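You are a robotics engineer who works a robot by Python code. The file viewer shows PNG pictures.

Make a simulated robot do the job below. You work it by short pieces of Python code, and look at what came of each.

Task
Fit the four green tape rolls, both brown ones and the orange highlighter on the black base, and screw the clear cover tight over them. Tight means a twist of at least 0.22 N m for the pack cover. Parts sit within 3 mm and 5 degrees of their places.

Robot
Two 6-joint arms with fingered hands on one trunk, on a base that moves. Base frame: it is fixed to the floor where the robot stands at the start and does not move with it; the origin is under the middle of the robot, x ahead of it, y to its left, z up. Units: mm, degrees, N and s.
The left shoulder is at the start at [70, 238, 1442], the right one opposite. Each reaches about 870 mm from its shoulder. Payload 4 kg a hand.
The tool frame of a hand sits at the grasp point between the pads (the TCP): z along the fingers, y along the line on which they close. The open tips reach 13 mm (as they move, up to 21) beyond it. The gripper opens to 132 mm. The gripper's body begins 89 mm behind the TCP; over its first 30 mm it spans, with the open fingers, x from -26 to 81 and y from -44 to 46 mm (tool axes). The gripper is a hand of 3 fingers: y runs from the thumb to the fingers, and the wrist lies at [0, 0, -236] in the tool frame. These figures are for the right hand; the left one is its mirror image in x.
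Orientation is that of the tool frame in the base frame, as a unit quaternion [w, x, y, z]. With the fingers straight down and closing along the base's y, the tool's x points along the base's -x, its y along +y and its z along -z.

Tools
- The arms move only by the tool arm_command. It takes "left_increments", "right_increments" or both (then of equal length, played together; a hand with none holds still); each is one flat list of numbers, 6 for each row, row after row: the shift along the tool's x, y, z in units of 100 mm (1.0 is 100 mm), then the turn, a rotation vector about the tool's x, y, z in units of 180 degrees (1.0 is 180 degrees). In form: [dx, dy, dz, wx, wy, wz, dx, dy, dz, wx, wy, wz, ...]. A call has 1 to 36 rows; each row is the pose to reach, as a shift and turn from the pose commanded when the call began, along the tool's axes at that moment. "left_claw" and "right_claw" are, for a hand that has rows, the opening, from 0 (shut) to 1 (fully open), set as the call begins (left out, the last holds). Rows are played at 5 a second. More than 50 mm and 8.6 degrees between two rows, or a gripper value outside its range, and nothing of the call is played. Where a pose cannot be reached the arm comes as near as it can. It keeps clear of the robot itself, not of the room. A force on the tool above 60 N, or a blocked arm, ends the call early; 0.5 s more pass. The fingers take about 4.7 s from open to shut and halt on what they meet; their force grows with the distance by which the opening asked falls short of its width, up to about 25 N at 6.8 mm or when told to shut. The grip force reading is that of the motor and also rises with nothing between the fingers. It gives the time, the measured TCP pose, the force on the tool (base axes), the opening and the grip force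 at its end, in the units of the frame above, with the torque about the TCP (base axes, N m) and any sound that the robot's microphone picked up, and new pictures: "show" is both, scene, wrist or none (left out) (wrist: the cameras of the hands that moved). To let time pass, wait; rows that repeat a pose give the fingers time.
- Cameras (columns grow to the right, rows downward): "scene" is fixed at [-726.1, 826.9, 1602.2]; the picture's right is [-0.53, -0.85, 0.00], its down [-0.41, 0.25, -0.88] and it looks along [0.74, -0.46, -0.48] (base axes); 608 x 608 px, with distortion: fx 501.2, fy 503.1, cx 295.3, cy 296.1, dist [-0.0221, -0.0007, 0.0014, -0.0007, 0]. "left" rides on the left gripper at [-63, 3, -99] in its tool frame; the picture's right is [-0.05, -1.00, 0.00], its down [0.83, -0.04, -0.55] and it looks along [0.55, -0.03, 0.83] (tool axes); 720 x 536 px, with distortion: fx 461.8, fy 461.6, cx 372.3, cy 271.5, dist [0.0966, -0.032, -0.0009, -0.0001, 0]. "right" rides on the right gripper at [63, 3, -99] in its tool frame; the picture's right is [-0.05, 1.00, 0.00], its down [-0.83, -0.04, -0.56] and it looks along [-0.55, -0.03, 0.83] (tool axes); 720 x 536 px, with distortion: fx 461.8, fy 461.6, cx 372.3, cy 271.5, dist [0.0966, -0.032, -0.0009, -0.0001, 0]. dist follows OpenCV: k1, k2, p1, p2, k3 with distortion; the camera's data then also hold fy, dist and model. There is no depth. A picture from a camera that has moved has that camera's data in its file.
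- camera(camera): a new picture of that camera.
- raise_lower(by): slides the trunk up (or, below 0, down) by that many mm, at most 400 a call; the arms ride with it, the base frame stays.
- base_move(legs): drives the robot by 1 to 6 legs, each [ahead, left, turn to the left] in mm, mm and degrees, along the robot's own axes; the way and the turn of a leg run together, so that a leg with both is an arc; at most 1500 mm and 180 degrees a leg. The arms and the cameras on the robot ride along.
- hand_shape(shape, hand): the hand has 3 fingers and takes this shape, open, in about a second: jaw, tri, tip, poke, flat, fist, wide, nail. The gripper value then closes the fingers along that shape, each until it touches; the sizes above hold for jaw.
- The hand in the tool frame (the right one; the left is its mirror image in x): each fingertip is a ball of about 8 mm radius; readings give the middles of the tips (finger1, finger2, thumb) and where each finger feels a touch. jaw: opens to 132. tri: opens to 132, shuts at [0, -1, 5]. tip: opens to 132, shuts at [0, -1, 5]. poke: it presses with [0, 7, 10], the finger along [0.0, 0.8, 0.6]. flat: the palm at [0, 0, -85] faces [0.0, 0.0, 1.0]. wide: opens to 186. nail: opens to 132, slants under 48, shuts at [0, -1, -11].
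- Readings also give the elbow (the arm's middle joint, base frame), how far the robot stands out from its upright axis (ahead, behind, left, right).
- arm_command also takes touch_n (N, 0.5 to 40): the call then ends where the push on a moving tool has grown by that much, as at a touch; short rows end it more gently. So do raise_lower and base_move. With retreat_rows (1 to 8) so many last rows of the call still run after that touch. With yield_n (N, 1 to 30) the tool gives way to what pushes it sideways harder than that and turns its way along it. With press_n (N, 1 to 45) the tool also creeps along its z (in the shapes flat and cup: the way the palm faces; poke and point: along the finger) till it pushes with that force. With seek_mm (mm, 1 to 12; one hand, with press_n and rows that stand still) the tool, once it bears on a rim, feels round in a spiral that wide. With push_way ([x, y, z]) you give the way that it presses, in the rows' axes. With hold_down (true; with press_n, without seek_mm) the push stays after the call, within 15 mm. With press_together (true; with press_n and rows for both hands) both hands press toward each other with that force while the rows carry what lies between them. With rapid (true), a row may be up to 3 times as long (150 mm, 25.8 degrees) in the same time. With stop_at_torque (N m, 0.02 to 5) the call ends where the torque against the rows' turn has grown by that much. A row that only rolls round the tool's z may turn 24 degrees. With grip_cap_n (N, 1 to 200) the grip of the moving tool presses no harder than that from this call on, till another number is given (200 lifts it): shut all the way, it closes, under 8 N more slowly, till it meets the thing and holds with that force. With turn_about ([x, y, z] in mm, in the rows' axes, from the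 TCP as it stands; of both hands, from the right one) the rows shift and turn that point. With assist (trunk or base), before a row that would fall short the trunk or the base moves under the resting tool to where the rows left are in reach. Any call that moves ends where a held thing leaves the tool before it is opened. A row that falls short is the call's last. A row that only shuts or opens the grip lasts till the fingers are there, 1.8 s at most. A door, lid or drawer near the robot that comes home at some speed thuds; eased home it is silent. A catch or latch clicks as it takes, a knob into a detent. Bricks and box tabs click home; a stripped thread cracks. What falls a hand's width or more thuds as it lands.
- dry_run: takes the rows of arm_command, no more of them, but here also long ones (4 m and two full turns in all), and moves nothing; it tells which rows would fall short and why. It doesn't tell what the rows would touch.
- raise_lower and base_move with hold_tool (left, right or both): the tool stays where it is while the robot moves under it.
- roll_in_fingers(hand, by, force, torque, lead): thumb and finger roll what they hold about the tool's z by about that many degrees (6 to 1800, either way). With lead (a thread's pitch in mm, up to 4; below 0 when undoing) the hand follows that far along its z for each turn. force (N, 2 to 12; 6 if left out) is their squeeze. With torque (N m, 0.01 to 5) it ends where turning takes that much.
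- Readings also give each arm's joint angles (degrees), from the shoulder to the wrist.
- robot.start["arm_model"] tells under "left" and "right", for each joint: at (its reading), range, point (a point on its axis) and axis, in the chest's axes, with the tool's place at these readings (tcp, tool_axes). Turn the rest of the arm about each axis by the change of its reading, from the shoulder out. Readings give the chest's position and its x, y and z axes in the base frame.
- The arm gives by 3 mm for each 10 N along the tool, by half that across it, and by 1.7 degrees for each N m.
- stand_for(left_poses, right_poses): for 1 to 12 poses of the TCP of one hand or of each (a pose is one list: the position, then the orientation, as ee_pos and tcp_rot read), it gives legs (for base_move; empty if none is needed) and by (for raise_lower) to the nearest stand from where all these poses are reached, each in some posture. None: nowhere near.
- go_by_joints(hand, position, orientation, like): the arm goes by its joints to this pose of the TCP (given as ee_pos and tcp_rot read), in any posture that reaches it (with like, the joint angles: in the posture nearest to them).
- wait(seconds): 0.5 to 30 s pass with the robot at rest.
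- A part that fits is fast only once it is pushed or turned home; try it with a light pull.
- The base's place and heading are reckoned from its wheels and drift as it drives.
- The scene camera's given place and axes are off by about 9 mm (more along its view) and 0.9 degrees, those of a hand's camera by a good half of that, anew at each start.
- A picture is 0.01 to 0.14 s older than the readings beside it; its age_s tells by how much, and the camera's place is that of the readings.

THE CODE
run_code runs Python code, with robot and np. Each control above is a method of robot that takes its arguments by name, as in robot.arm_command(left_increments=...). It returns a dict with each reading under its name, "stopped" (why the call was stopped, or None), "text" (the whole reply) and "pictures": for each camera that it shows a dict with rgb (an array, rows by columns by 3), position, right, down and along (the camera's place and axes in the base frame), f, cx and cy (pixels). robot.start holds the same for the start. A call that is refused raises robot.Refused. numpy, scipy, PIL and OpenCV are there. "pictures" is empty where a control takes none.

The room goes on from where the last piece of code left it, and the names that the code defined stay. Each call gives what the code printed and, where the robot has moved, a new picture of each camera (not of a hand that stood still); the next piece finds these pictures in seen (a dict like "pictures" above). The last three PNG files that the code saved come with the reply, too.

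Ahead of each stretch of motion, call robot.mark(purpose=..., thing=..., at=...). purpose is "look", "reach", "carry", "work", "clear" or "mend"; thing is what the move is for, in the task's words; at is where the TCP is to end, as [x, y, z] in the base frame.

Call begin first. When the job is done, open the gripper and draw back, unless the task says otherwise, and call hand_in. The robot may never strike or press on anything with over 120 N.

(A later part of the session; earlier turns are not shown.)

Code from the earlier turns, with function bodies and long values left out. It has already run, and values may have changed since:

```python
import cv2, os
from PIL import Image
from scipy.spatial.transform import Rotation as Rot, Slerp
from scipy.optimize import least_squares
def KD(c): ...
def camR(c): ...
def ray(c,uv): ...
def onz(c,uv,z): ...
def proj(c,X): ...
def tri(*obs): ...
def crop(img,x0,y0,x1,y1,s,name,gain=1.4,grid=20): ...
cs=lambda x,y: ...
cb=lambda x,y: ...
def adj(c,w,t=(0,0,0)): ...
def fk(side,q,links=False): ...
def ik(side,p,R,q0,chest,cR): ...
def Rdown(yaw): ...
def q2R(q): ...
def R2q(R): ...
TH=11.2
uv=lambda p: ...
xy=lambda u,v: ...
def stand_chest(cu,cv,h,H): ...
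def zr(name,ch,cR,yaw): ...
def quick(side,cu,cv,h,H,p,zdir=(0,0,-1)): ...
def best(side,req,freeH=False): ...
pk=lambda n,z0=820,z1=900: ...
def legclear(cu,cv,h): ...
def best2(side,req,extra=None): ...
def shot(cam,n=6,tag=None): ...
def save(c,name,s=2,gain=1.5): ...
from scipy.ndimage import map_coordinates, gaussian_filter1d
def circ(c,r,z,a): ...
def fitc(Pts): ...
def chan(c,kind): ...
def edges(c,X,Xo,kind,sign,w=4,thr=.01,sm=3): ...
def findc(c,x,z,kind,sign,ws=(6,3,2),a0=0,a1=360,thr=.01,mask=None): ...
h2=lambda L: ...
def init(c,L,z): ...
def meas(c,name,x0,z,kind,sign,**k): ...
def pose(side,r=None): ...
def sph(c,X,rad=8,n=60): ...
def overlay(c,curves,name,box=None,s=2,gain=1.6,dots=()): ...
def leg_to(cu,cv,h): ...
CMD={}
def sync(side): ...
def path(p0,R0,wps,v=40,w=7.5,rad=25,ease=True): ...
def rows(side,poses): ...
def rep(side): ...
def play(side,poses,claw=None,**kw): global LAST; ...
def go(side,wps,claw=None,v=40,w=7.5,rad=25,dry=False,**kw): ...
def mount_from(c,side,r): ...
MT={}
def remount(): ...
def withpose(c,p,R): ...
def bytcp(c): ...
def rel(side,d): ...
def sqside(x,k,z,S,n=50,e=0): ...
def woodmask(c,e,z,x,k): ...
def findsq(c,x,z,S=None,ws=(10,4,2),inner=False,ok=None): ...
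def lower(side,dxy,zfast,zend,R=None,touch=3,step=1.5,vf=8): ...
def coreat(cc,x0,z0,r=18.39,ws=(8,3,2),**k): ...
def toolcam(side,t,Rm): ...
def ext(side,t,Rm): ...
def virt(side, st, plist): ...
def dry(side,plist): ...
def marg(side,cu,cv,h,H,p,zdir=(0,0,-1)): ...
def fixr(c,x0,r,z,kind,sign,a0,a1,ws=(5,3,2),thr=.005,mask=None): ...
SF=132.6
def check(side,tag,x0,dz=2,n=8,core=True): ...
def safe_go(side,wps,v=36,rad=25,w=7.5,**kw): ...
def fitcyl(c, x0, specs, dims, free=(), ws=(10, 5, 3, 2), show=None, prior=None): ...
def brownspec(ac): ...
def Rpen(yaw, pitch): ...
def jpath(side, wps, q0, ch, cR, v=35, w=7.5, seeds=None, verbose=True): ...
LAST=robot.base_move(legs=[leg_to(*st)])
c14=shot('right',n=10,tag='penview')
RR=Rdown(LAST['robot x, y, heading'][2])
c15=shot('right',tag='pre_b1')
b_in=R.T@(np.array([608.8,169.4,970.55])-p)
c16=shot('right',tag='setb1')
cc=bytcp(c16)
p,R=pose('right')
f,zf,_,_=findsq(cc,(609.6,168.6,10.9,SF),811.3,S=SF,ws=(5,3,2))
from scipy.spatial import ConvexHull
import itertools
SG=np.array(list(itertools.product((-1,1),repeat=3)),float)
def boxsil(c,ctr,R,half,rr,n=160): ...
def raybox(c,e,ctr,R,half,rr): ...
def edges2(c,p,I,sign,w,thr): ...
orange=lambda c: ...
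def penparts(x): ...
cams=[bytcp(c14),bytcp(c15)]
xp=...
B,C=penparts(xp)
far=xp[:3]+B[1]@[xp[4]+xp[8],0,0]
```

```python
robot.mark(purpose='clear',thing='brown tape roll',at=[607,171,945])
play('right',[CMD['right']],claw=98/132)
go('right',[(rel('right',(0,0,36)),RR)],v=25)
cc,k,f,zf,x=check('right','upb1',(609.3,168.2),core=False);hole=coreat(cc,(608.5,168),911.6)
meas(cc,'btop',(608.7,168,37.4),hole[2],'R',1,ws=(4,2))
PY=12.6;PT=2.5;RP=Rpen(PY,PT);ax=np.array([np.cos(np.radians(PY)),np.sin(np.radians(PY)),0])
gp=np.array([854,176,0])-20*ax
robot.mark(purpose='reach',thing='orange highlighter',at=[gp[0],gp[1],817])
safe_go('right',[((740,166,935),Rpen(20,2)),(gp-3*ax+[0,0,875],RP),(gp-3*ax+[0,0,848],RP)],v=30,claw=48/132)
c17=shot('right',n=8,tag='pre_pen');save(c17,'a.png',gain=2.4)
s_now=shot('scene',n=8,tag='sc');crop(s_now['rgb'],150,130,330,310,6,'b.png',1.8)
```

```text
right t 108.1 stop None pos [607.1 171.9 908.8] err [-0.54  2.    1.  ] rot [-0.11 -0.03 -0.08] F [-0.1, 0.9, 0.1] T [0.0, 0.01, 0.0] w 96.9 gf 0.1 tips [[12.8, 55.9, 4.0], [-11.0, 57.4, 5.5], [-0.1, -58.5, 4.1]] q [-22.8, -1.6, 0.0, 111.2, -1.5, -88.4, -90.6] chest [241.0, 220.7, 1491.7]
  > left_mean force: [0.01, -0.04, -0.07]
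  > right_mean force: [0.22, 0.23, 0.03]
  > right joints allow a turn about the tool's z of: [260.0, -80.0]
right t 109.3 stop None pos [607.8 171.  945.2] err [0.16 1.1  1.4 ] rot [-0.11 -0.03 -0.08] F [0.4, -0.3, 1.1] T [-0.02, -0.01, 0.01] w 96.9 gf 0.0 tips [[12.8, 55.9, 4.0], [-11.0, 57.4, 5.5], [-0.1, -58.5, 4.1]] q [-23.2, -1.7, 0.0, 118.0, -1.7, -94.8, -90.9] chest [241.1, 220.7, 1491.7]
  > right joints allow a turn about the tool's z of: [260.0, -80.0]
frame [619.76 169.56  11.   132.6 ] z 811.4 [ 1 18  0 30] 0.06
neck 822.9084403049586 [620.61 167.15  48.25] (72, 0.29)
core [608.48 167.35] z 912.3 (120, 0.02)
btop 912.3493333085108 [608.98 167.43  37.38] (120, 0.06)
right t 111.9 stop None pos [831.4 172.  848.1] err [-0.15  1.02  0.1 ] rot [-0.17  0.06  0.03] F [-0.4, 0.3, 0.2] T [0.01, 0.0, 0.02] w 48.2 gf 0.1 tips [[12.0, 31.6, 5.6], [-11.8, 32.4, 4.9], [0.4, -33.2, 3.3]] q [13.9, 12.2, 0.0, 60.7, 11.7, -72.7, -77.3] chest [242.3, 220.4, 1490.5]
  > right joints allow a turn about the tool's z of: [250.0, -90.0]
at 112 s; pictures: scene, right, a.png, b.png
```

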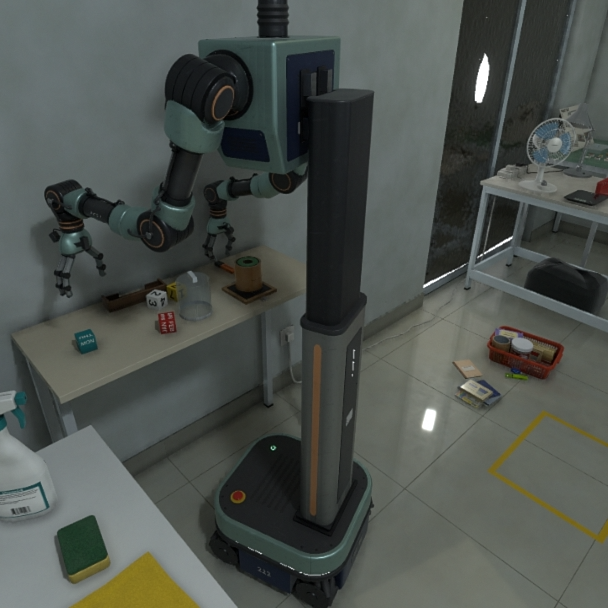

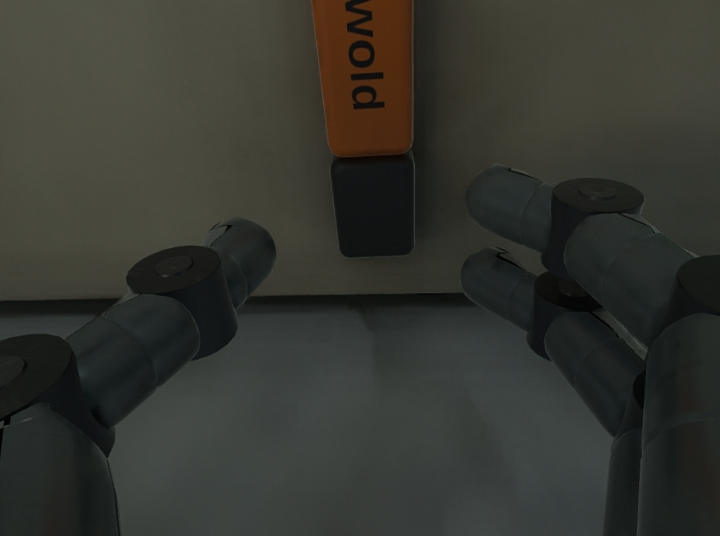

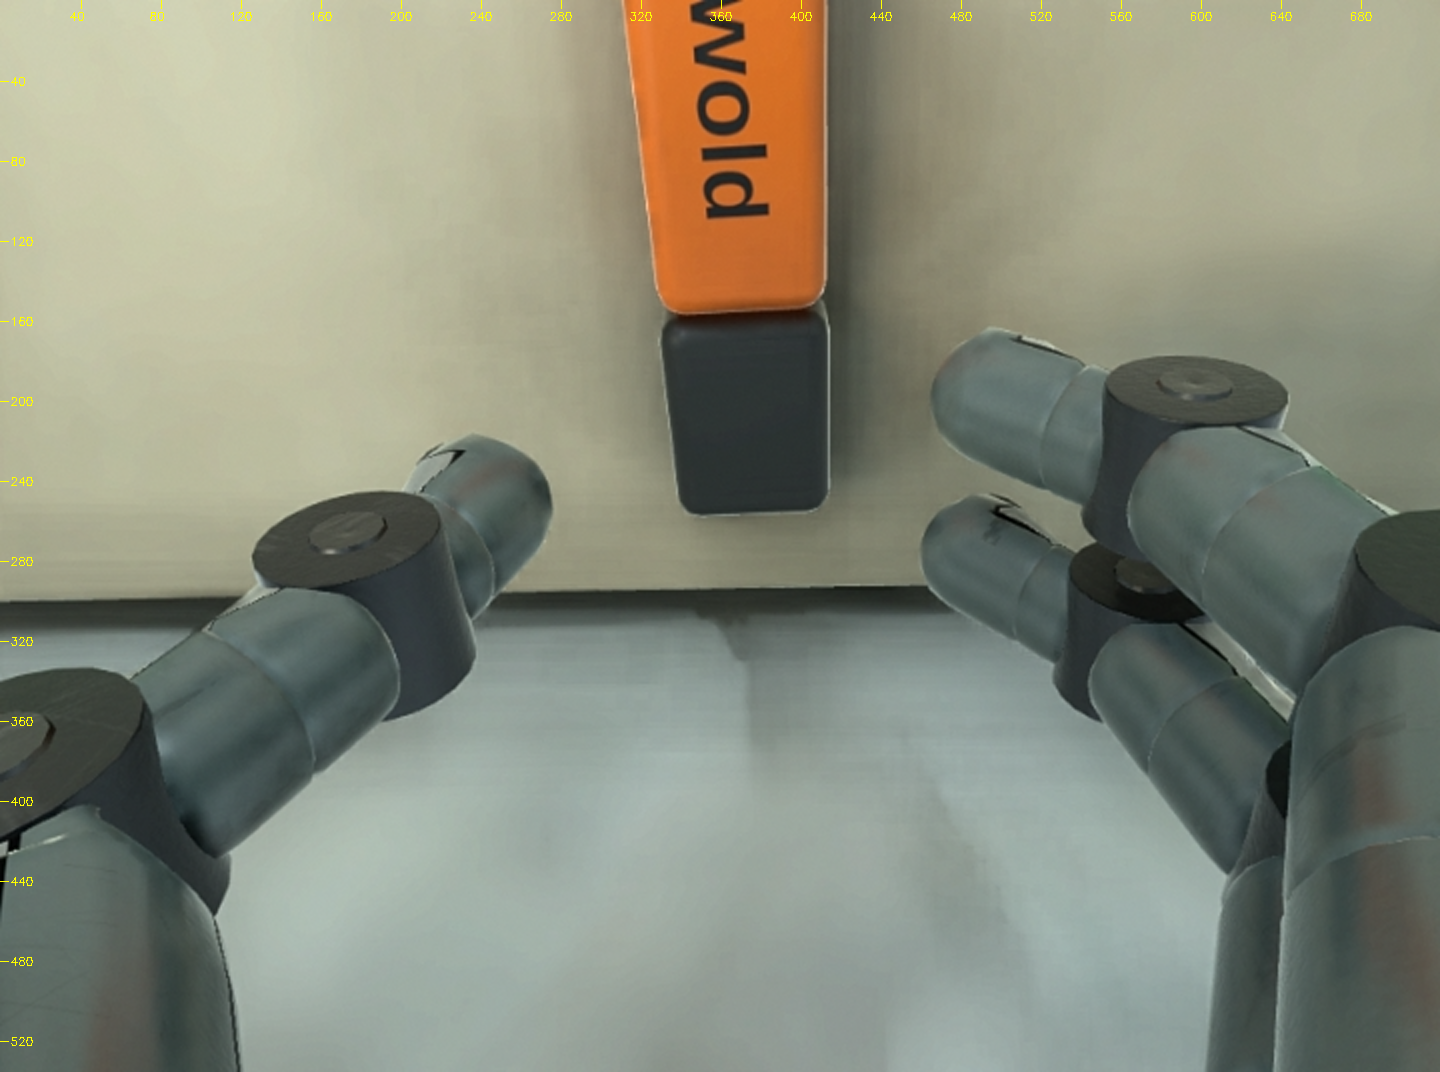

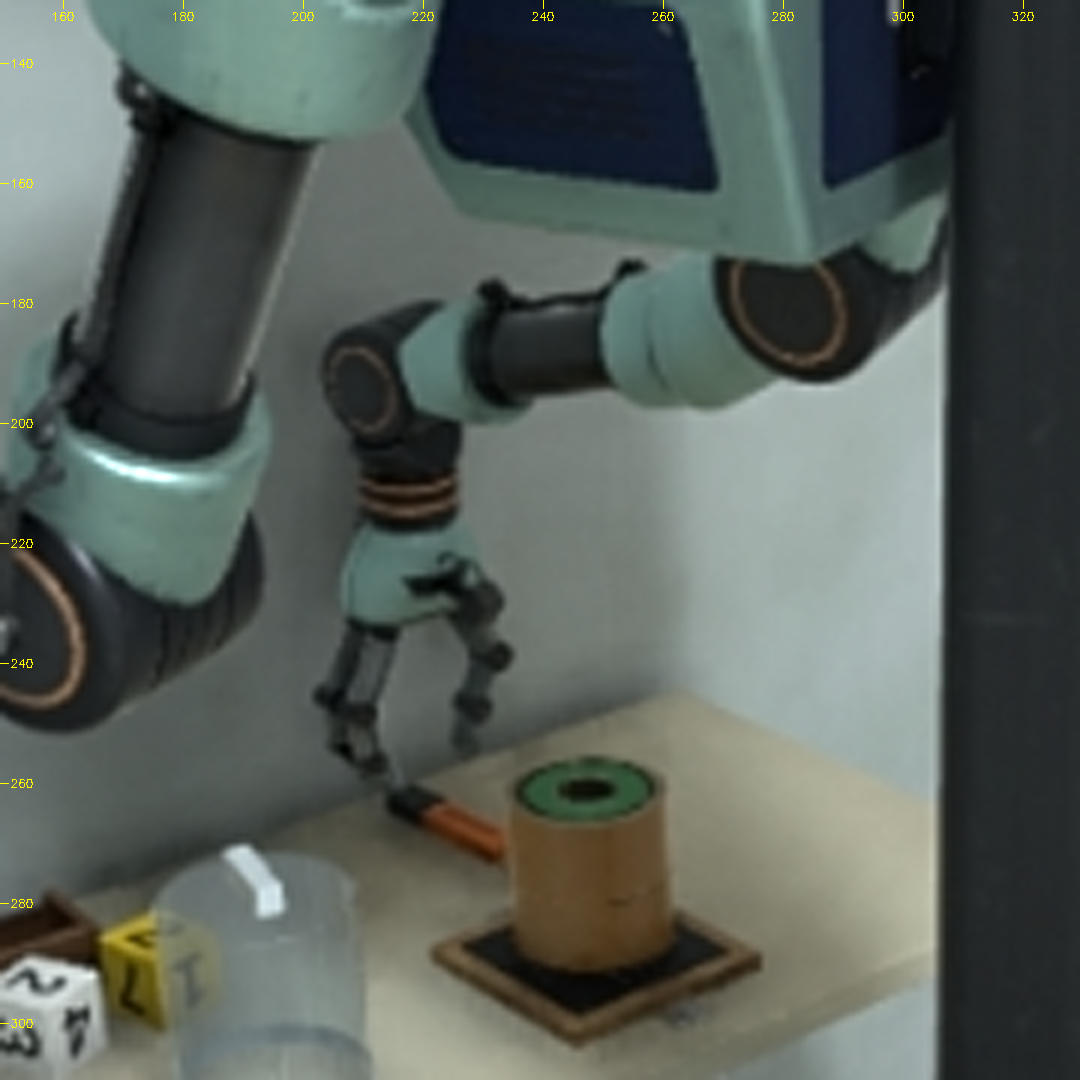

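```python
cc=bytcp(c17)
def fitpen(c,x0,ws=(14,6,3,2)):
    x=np.array(x0,float);full=lambda y:np.r_[y[0],y[1],x0[2],y[2],x0[4],y[3],x0[6],x0[7],y[4]]
    y=x[[0,1,3,5,8]]
    for w in ws:
        B,C=penparts(full(y));e0=edges2(c,boxsil(c,*B,n=300),orange(c),-1,w,.05)
        e=edges2(c,boxsil(c,*C),chan(c,'L'),1,w,.03);e1=e[(onz(c,e,x0[2])-full(y)[:3])@B[1][:,0]>x0[4]+30]
        r=least_squares(lambda y:np.r_[raybox(c,e0,*penparts(full(y))[0]),raybox(c,e1,*penparts(full(y))[1])],y,loss='cauchy',f_scale=.2 if w<5 else .8,diff_step=1e-5);y=r.x
    return full(y)
xq=fitpen(cc,[748,152.5,810,12.6,71.3,24.7,14,3.8,36.]);B,C=penparts(xq);far=xq[:3]+B[1]@[xq[4]+xq[8],0,0];print(xq,far)
overlay(cc,[boxsil(cc,*B),boxsil(cc,*C)],'a.png',(280,0,460,280),4,2.6)
tgt=far-19*B[1][:,0]+B[1][:,1]*.8;d=(tgt-pose('right')[0])[:2];print(d)
assert np.linalg.norm(d)<7 and abs(xq[3]-12.6)<1.5
RP=Rpen(xq[3],PT)
r=lower('right',d,820,812,R=RP,touch=2.5,step=1,vf=6)
c18=shot('right',n=10,tag='at_pen');cc=bytcp(c18);xq=fitpen(cc,xq);B,C=penparts(xq);far=xq[:3]+B[1]@[xq[4]+xq[8],0,0];p,R=pose('right');print(xq,R.T@(far-p))
```

```text
[747.75 152.87 810.    12.82  71.3   24.37  14.     3.8   35.75] [852.13 176.63 810.  ]
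[2.03 1.19]
right t 115.2 stop stopped in row 13 (right hand): the force on the tool changed by as much as was asked; the commanded pose now lies on the row's line, as far along as the tool got pos [834.9 174.5 814.6] err [1.32 2.33 2.6 ] rot [-0.05  0.07 -0.19] F [0.5, -0.3, 2.7] T [0.08, 0.05, 0.01] w 48.0 gf 0.0 tips [[11.5, 31.0, 5.4], [-11.8, 32.4, 4.9], [0.4, -33.2, 3.3]] q [18.3, 11.0, 0.0, 48.0, 10.9, -64.6, -79.2] chest [242.3, 220.4, 1490.5]
  > right_touch: [[15.4, 31.5, 15.0], -, -]
  > right joints allow a turn about the tool's z of: [250.0, -90.0]
  > stopped in row 13 (right hand): the force on the tool changed by as much as was asked; the commanded pose now lies on the row's line, as far along as the tool got
[748.55 153.29 810.    12.71  71.3   24.36  14.     3.8   35.75] [-17.94  -1.66   5.36]
at 115 s; pictures: scene, right, a.png
```

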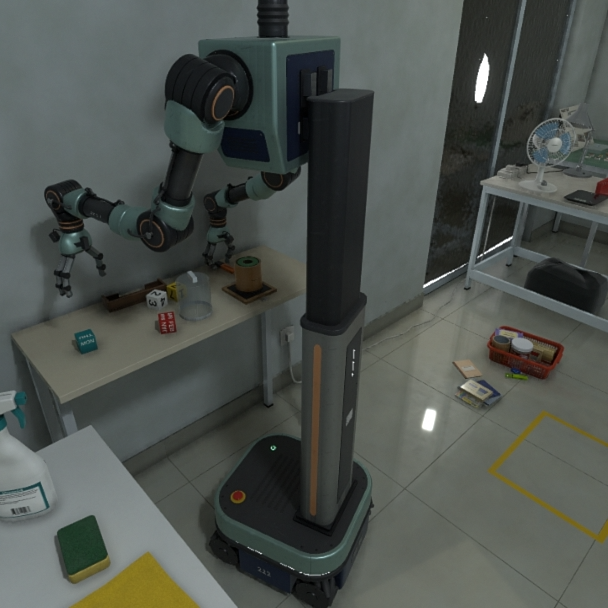

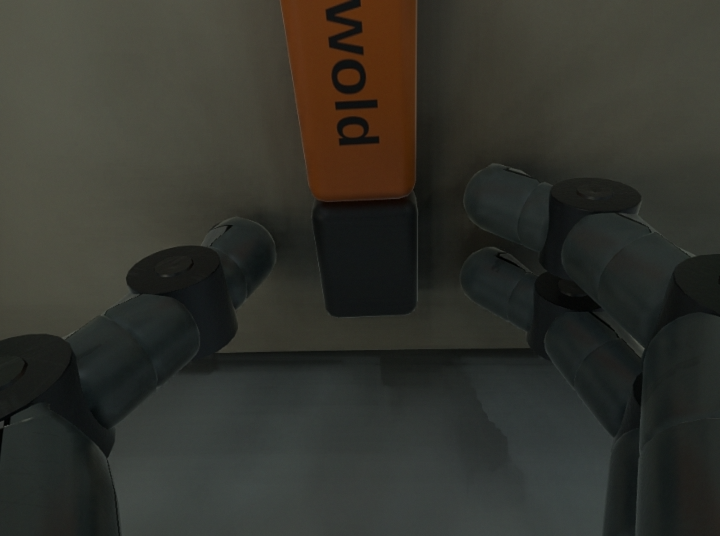

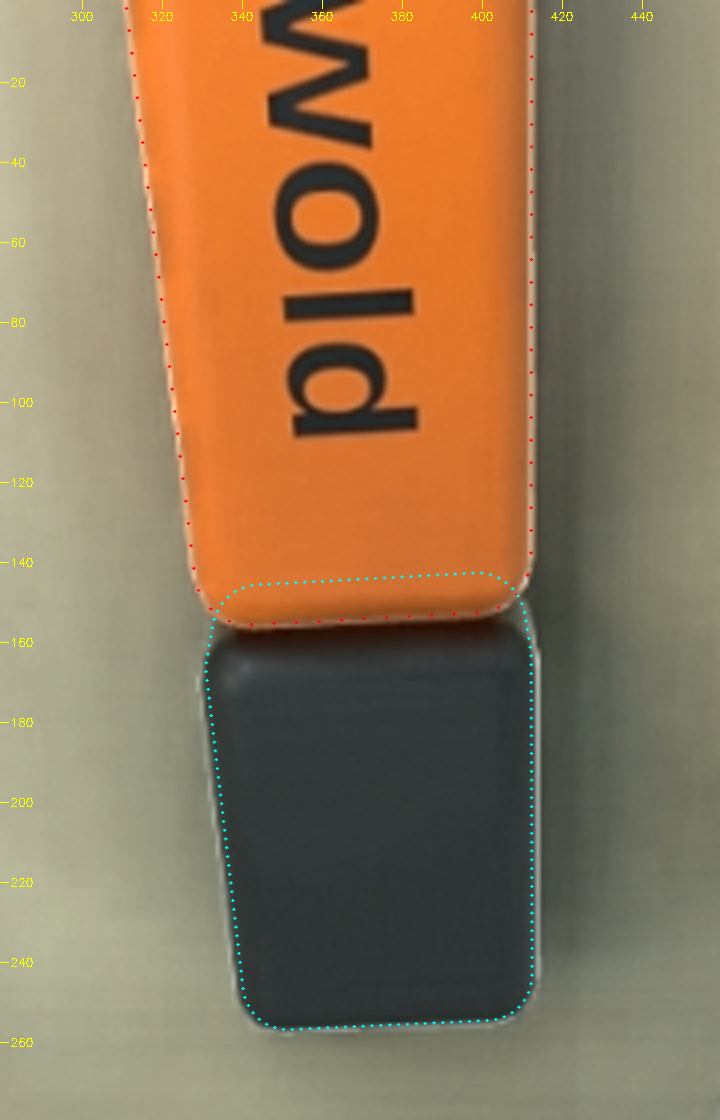

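```python
q_=(rel('right',(0,0,1.0)),RP)
play('right',[q_]*7,claw=0,grip_cap_n=15)
if LAST['right_finger_force']<10: play('right',[q_],claw=0)
c19=shot('right',n=10,tag='grip_pen');xq2=fitpen(bytcp(c19),xq);print(xq2)
assert 19<LAST['right_grip_width']<27
robot.mark(purpose='carry',thing='orange highlighter',at=[604,166,937])
go('right',[(rel('right',(0,0,25)),RP),(rel('right',-12*ax+[0,0,72]),RP)],v=20,rad=10)
c20=shot('right',n=10,tag='lift_pen')
Image.fromarray(np.hstack([crop(c['rgb'],250,0,480,350,2,'a.png',2.6) for c in (c18,c19,c20)])).save('a.png')
```

```text
right t 117.0 stop None pos [833.7 174.3 815.5] err [0.12 2.13 0.9 ] rot [-0.04 -0.04 -0.08] F [-0.4, -0.4, 0.1] T [-0.03, -0.04, 0.0] w 21.5 gf 15.2 tips [[11.1, 19.1, 5.6], [-11.6, 18.5, 4.7], [0.3, -19.2, 3.7]] q [18.2, 11.1, 0.0, 48.3, 10.8, -64.7, -79.1] chest [242.8, 220.4, 1490.5]
  > left_mean force: [0.06, 0.07, -0.04]
  > right_mean force: [-0.07, 0.51, 1.03]
  > right_touch: [[12.4, 13.5, 5.2], [-10.9, 13.3, 5.3], [-0.2, -12.7, 4.8]]
  > right joints allow a turn about the tool's z of: [250.0, -90.0]
[748.7  155.03 810.    12.14  71.3   24.63  14.     3.8   36.28]
right t 118.5 stop None pos [819.7 172.2 887.6] err [-2.17  2.64  1.  ] rot [-0.04 -0.04 -0.08] F [-0.8, 0.4, -0.2] T [0.03, 0.01, 0.0] w 21.5 gf 15.1 tips [[11.1, 19.1, 5.6], [-12.1, 18.3, 5.6], [0.3, -19.2, 3.7]] q [9.4, 13.4, 0.0, 73.8, 12.6, -81.1, -75.0] chest [242.3, 220.3, 1490.5]
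  > right_touch: [[12.0, 12.6, 5.7], [-10.0, 13.7, 4.7], [-0.6, -13.6, 3.9]]
  > right joints allow a turn about the tool's z of: [240.0, -90.0]
at 119 s; pictures: scene, right, a.png
```

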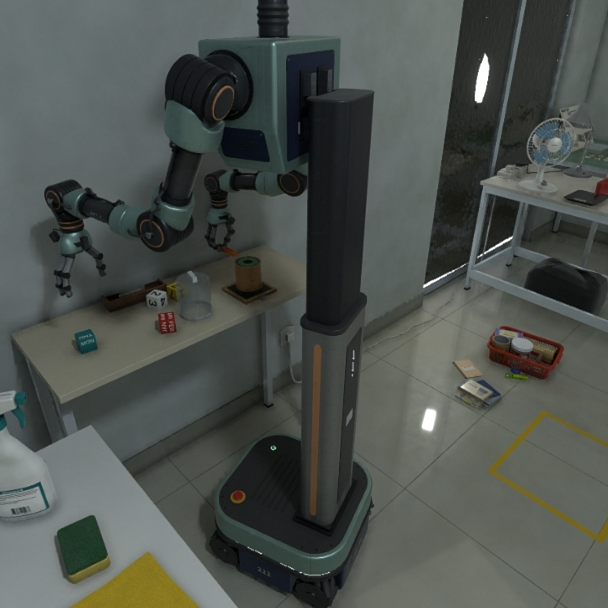

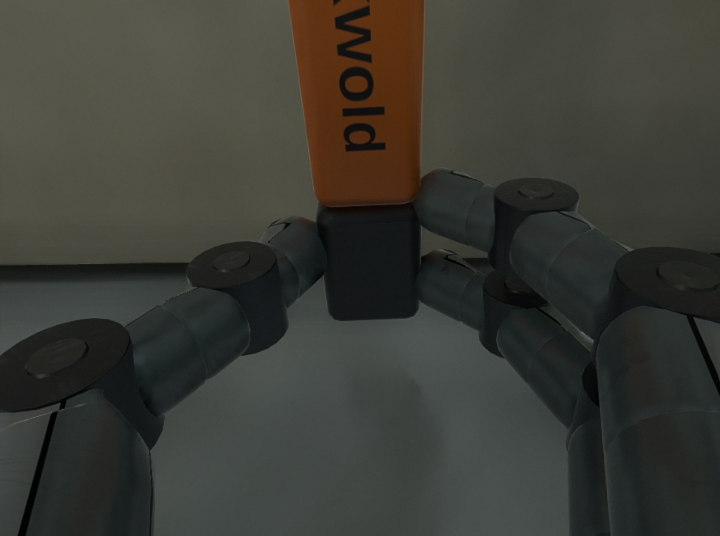

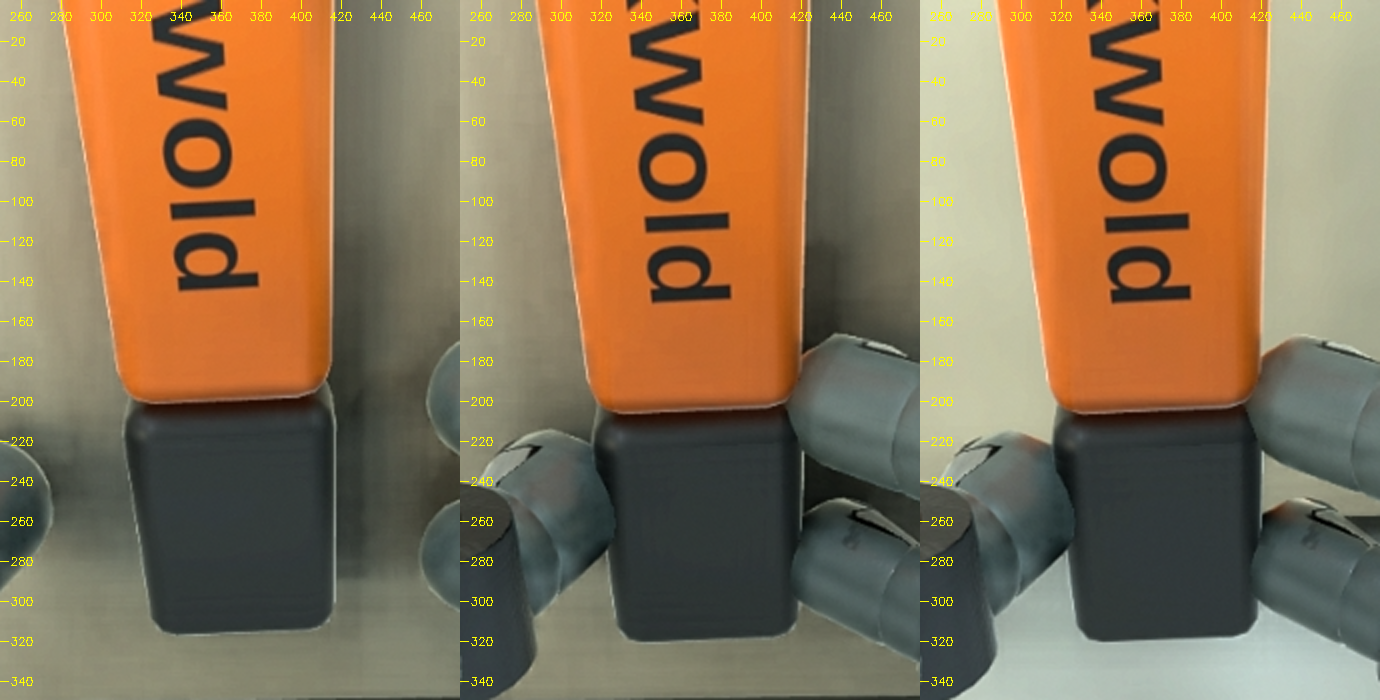

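```python
def tcam(c): d=withpose(c,np.zeros(3),np.eye(3));return d
ZC=809.3
x18=fitpen(bytcp(c18),np.r_[xq[:2],ZC,xq[3:]]);p18,R18=pose('right',c18['last'])
O18=R18.T@(x18[:3]-p18);Q18=R18.T@Rot.from_euler('z',x18[3],degrees=True).as_matrix();print(x18,O18)
gx,gy=np.meshgrid(np.arange(36,62,.15),np.arange(-7,7,.15));TP=np.c_[gx.ravel(),gy.ravel(),np.full(gx.size,7.)]
def samp(c,O,Q):
    q=proj(tcam(c),TP@Q.T+O);I=cv2.GaussianBlur(c['rgb'][...,0],(0,0),1.2);v=map_coordinates(I,[q[:,1],q[:,0]],order=1,mode='nearest');return (v-v.mean())/v.std()
ref=samp(c18,O18,Q18)
def parts(O,Q): return [(O+Q@[x18[4]/2,0,0],Q,np.array([x18[4],x18[5],14])/2,3.8),(O+Q@[x18[4]+x18[8]/2,0,0],Q,np.array([x18[8],x18[5],14])/2,3.8)]
def pen_in_hand(c,y0=np.zeros(6)):
    t=tcam(c);piv=np.array([88.,0,0])
    def un(y):
        Q=Q18@Rot.from_rotvec(np.radians(y[3:])).as_matrix();return O18+Q18@(piv+y[:3])-Q@piv,Q
    y=np.array(y0,float)
    for it,w in enumerate((12,5,3,2)):
        O,Q=un(y);B,C=parts(O,Q);e0=edges2(t,boxsil(t,*B,n=300),orange(t),-1,w,.05)
        e=edges2(t,boxsil(t,*C),chan(t,'L'),1,w,.02);e1=e[e[:,1]>303]
        def f(y):
            O,Q=un(y);B,C=parts(O,Q)
            return np.r_[raybox(t,e0,*B),raybox(t,e1,*C),(samp(c,O,Q)-ref)*(0 if it==0 else .06),y[3:]*(.5 if it==0 else .02)]
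        r=least_squares(f,y+1e-3,loss='cauchy',f_scale=.15 if it else .6,diff_step=None,x_scale=1,jac=lambda y:np.array([(f(y+d)-f(y-d))/.04 for d in np.eye(6)*.02]).T,max_nfev=12);y=r.x
    O,Q=un(y);print(c['tag'],'change',y,'end',O,'axis',Q[:,0]*100,'res',round(float((samp(c,O,Q)-ref).std()),3));return O,Q,y
pen_in_hand(c18);pen_in_hand(c19);Op,Qp,yp=pen_in_hand(c20)
```

```text
[748.91 153.33 809.3   12.72  71.3   24.54  14.     3.8   36.  ] [88.68 -1.85  1.56]
at_pen change [ 0.04 -0.02 -0.07 -0.07 -0.09 -0.01] end [88.65 -1.86  1.77] axis [-99.92   0.15   4.07] res 0.011
grip_pen change [ 1.3   0.79  0.14 -1.14 -0.03 -0.59] end [87.38 -0.16  1.53] axis [-99.91  -0.86   4.15] res 0.05
lift_pen change [ 1.34  0.69  0.1  -1.24 -0.02 -0.69] end [87.33 -0.1   1.56] axis [-99.91  -1.04   4.17] res 0.062
at 119 s; pictures: none, as the robot has not moved
```

```python
MT0=dict(MT);dm=np.array([-2.,1.1,1.0]);MT['right']=(MT0['right'][0]+dm,MT0['right'][1]);O18=O18+dm
holexy=np.array([608.5,167.8])+(RR@dm)[:2];pend=np.array([85.3,1.0,3.5]);print(holexy)
Rv=Rpen(31.4,92.4);Rv=Rot.align_vectors([[0,0,1]],[Rv@Qp[:,0]])[0].as_matrix()@Rv
bias=np.array([0,1.8,.5])
hov=np.r_[holexy,921]-Rv@pend-bias;print(hov)
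ch=np.array(LAST['chest position']);cR=np.array(LAST['chest axes']).T
wp=[CMD['right'],(np.r_[xy(790,60),1000],Rpen(TH+18,40)),(np.r_[xy(700,68),1035],Rpen(31.4,75)),(hov+[8,5,24],Rpen(31.4,90)),(hov,Rv)]
sd=[None,None,[-35,0,0,85,0,25,-90],[-40,0,0,75,0,60,-90],None]
ps=jpath('right',wp,LAST['right_joint angles'],ch,cR,seeds=sd,v=30,w=6.5);ps[-1]=(hov,Rv)
for p,R in ps:
    e=p+R@pend;cm=p+R@[85,0,-105];print(p.round(),'end',round(np.linalg.norm(e[:2]-holexy)),round(e[2]),'cam',round(np.linalg.norm(cm[:2]-holexy)),round(cm[2]))
print(dry('right',ps+[(hov-[0,0,70],Rv)]))
s_ref=shot('scene',n=24,tag='sc_ref')
```

```text
[609.63 169.78]
[ 603.67  164.21 1005.59]
  wp [ 10.  13.   0.  73.  13. -81. -75.]
  wp [-23.  10.   0. 117.   4. -55. -82.]
  wp [-47.   0.   0. 113.   1.   8. -91.]
  wp [-50.  -0.   0.  98.  -1.  42. -90.]
  wp [-47.  -0.   0.  89.  -0.  50. -91.]
[821. 171. 887.] end 130 878 cam 123 986
[817. 176. 891.] end 127 875 cam 114 983
[810. 183. 899.] end 123 876 cam 101 981
[802. 190. 913.] end 118 881 cam 88 984
[792. 197. 931.] end 113 892 cam 75 990
[782. 204. 954.] end 107 907 cam 63 1001
[771. 209. 980.] end 102 927 cam 51 1014
[761. 214. 998.] end 98 938 cam 41 1020
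[750. 219. 997.] end 95 932 cam 31 1005
[737. 221. 999.] end 90 928 cam 23 993
[ 721.  219. 1005.] end 82 930 cam 21 984
[ 703.  215. 1015.] end 72 936 cam 29 980
[ 683.  207. 1028.] end 60 946 cam 44 979
[ 663.  196. 1032.] end 45 948 cam 61 970
[ 639.  183. 1029.] end 28 944 cam 81 955
[ 616.  171. 1026.] end 9 941 cam 100 942
[ 606.  166. 1012.] end 1 927 cam 108 924
[ 604.  164. 1006.] end 2 920 cam 109 916
every row is in reach
at 119 s; pictures: scene
```

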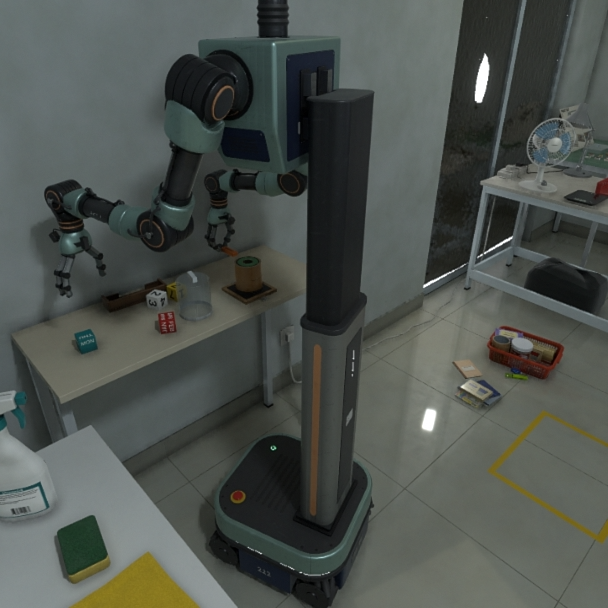

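```python
ps=jpath('right',wp,LAST['right_joint angles'],ch,cR,seeds=sd,v=25,w=5.5,verbose=False);ps[-1]=(hov,Rv)
assert 'every row' in dry('right',ps)
play('right',ps)
c21=shot('right',n=8,tag='hov_pen');Op2,Qp2,yp2=pen_in_hand(c21,yp)
p,R=pose('right');print('end',p+R@pend,'axis',R@Qp2[:,0]*100,'hole',holexy,'cam',R.T@(c21['position']-p))
s_h=shot('scene',n=24,tag='sc_hov');crop(s_h['rgb'],205,195,315,305,9,'a.png',2.0,10)
```

```text
right t 123.1 stop None pos [ 603.4  164.9 1006.9] err [-0.27  0.69  1.31] rot [-0.23 -0.03 -0.08] F [-0.1, -0.1, -0.4] T [-0.03, -0.03, 0.01] w 21.5 gf 15.6 tips [[11.1, 19.1, 5.6], [-12.1, 18.3, 5.6], [0.3, -19.2, 3.7]] q [-47.1, -0.5, 0.0, 89.4, -0.4, 50.0, -90.9] chest [240.2, 219.4, 1492.0]
  > right_touch: [[12.4, 12.8, 4.6], [-11.0, 13.7, 4.6], [-0.3, -13.0, 3.9]]
  > right joints allow a turn about the tool's z of: [260.0, -80.0]
hov_pen change [ 1.31  0.65  0.23 -1.27  0.24 -0.76] end [85.35  1.07  2.03] axis [-99.89  -1.17   4.63] res 0.093
end [609.41 168.32 921.8 ] axis [  0.41   0.53 100.  ] hole [609.63 169.78] cam [ 62.81   3.78 -97.09]
at 123 s; pictures: scene, right, a.png
```

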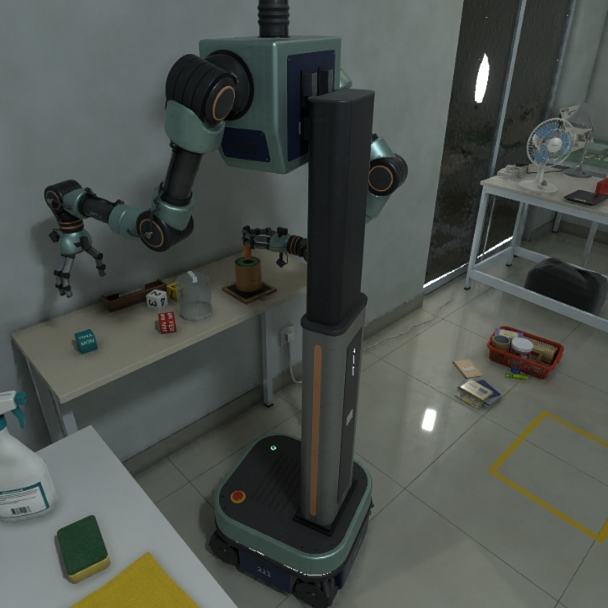

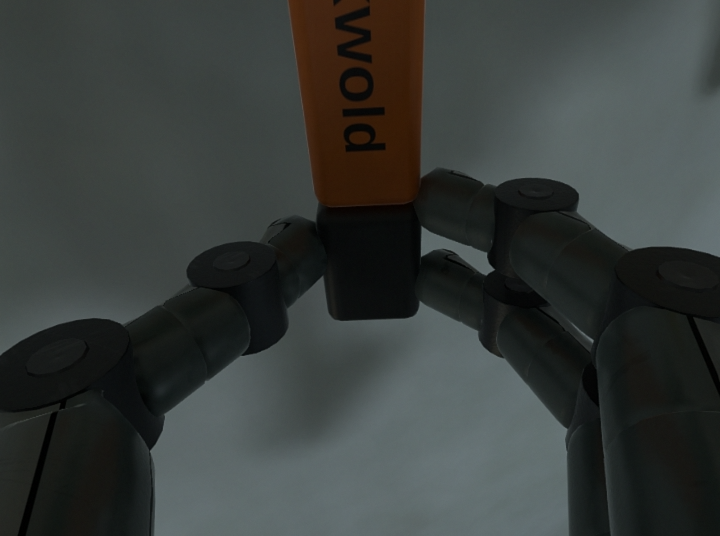

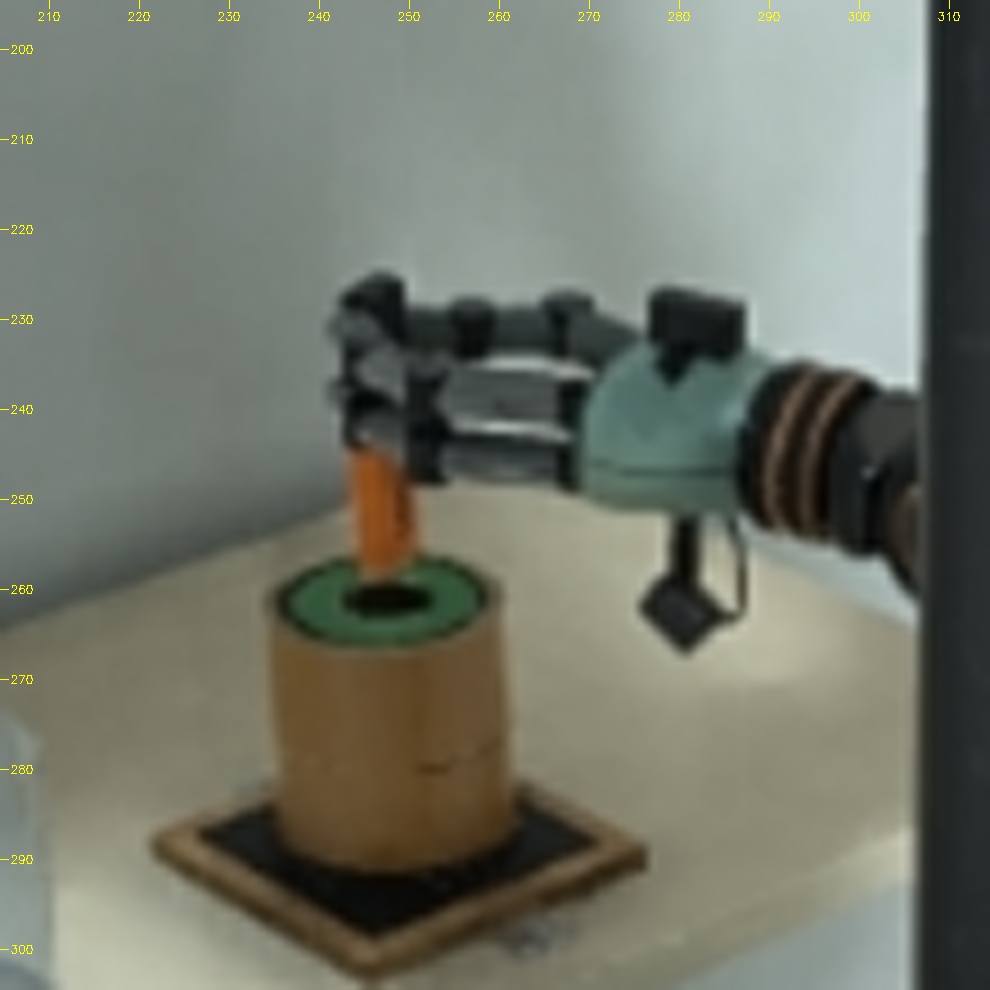

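```python
p0=CMD['right'][0]
ps=[(p0+[0,.6,-d],Rv) for d in (3,6,9,12,15,19,24,29,34,39,44,49,54,58,61)]
play('right',ps,touch_n=2.5)
c22=shot('right',n=10,tag='in_pen');Op2,Qp2,yp2=pen_in_hand(c22,yp)
p,R=pose('right');print('end',p+R@pend,'axis',R@Qp2[:,0]*100)
save(c22,'b.png',gain=3)
s_h=shot('scene',n=24,tag='sc_in');crop(s_h['rgb'],205,205,315,315,9,'a.png',2.0,10)
```

```text
right t 126.4 stop None pos [604.5 167.  946.1] err [0.83 2.19 1.51] rot [-0.35  0.1  -0.16] F [-0.6, -0.5, -0.1] T [-0.03, -0.01, -0.03] w 21.5 gf 14.8 tips [[11.1, 19.1, 5.6], [-12.1, 18.3, 5.6], [0.3, -19.2, 3.7]] q [-37.1, -0.4, 0.0, 70.1, -0.3, 59.3, -91.0] chest [240.1, 219.5, 1492.0]
  > right_touch: [[12.6, 12.9, 4.6], [-11.5, 13.1, 4.6], [-0.2, -13.4, 4.1]]
  > right joints allow a turn about the tool's z of: [260.0, -80.0]
in_pen change [ 3.93  1.   -3.21  1.13 -2.09  0.91] end [82.96 -1.11  9.16] axis [-99.98   1.72   0.56] res 1.216
end [610.32 170.23 860.98] axis [-4.34  1.1  99.9 ]
at 126 s; pictures: scene, right, b.png, a.png
```

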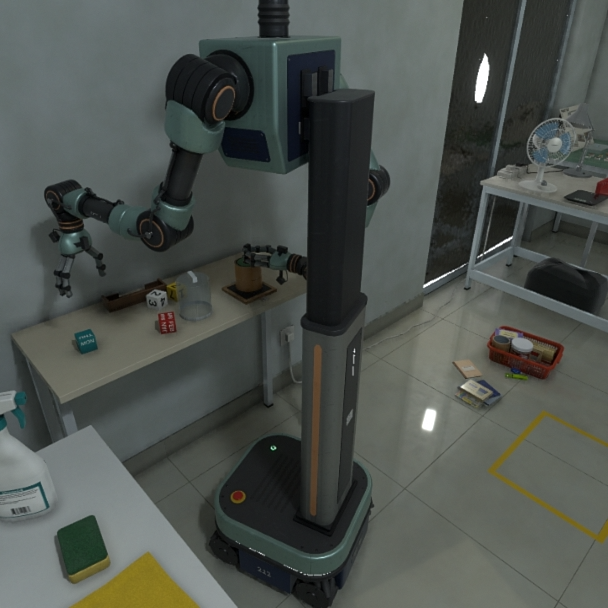

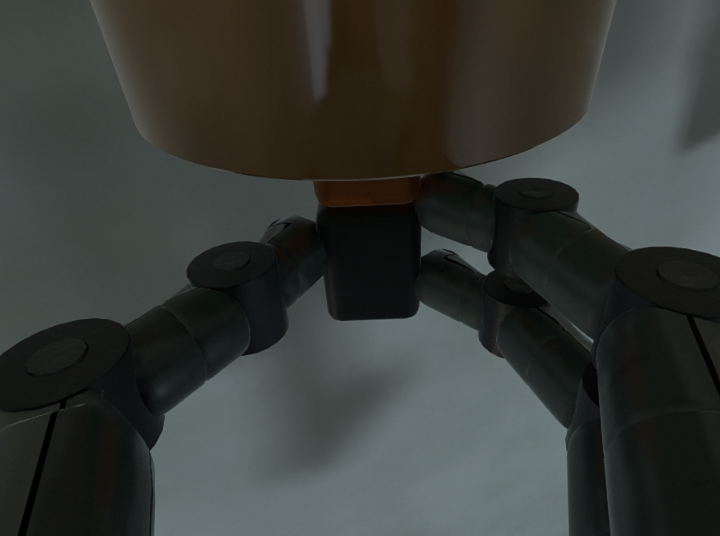

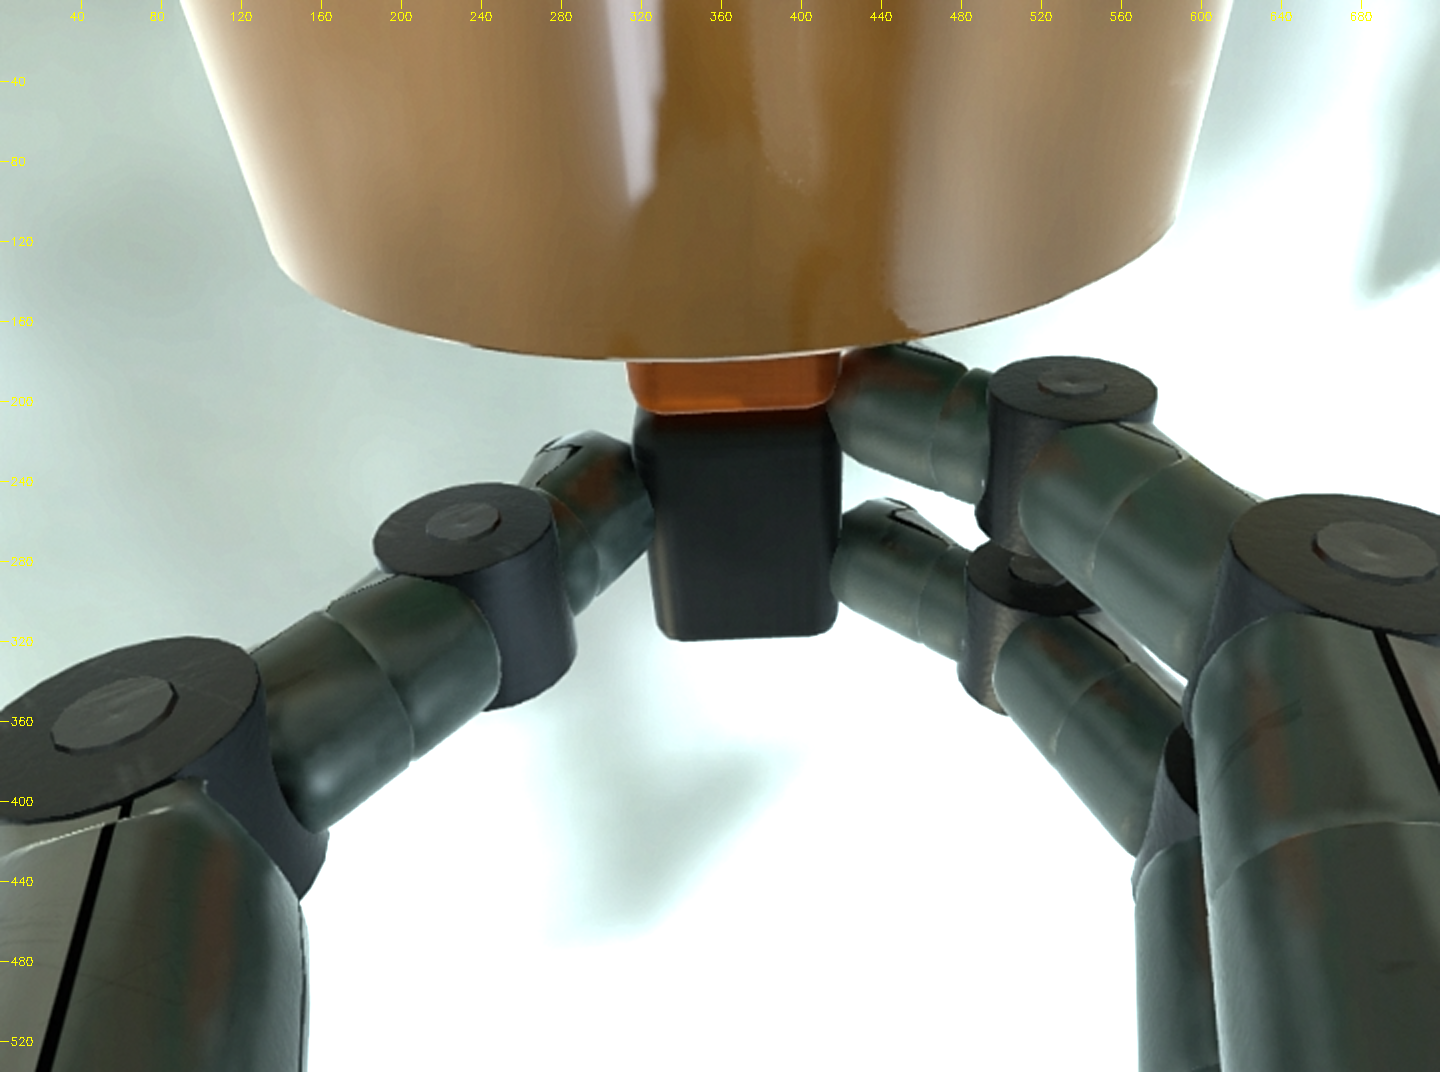

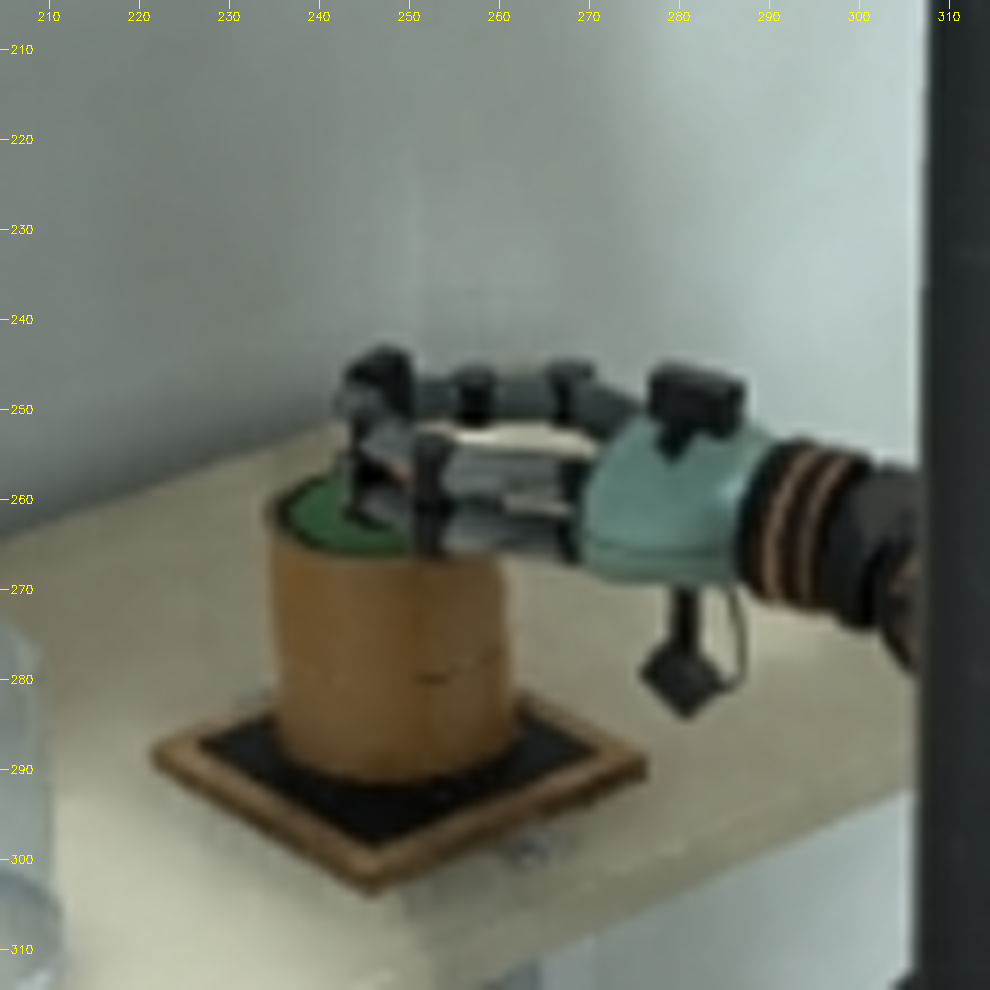

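```python
t=tcam(c22);I=orange(t)
def sideedge(pa,pb,sg):
    out=[]
    for y in range(int(pa[1])+3,int(pb[1])-6,2):
        x0=np.interp(y,[pa[1],pb[1]],[pa[0],pb[0]]);s=np.arange(-6,6.01,.125)
        g=gaussian_filter1d(map_coordinates(chan(t,'L'),[np.full(len(s),y),x0+s],order=1),6,order=1)*sg;out.append((x0+s[g.argmax()],y))
    return np.array(out)
eL=sideedge((90,0),(138,128),1);eR=sideedge((616,0),(588,110),-1)
ns=[]
for e in (eL,eR):
    d=ray(t,e);n=np.linalg.svd(d)[2][2];k=np.abs(d@n)<2*np.std(d@n);n=np.linalg.svd(d[k])[2][2];n*=np.sign(n[2]);ns.append(n);print(np.std(d[k]@n)*460)
axv=np.cross(*ns);axv/=-np.linalg.norm(axv)*np.sign(axv[0]);print('axis in tool',axv*100,'true vertical in tool',R.T@[0,0,100])
for ro in (43.6,43.9):
  for xx in (40,):
    print(ro,np.linalg.solve(np.array([ns[0],ns[1],[1,0,0]]),[ro+ns[0]@t['position'],ro+ns[1]@t['position'],xx]))
O_,Q_,_=pen_in_hand(c21,yp);print('pen at x=40',O_+Q_[:,0]*45.4)
d=ray(t,(330,180));print('rim x',t['position']+d*(4-43.6-t['position'][2])/d[2])
crop(c22['rgb'],60,0,660,200,2,'a.png',2)
```

```text
0.04641355578556894
0.07014343740697888
axis in tool [-99.94  -1.22   3.33] true vertical in tool [-99.92  -1.47   3.7 ]
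43.6 [40.    0.64  4.07]
43.9 [40.    0.62  4.77]
hov_pen change [ 1.31  0.65  0.23 -1.27  0.24 -0.76] end [85.35  1.07  2.03] axis [-99.89  -1.17   4.63] res 0.093
pen at x=40 [40.    0.54  4.13]
rim x [ 37.02  -2.89 -39.6 ]
at 126 s; pictures: a.png
```

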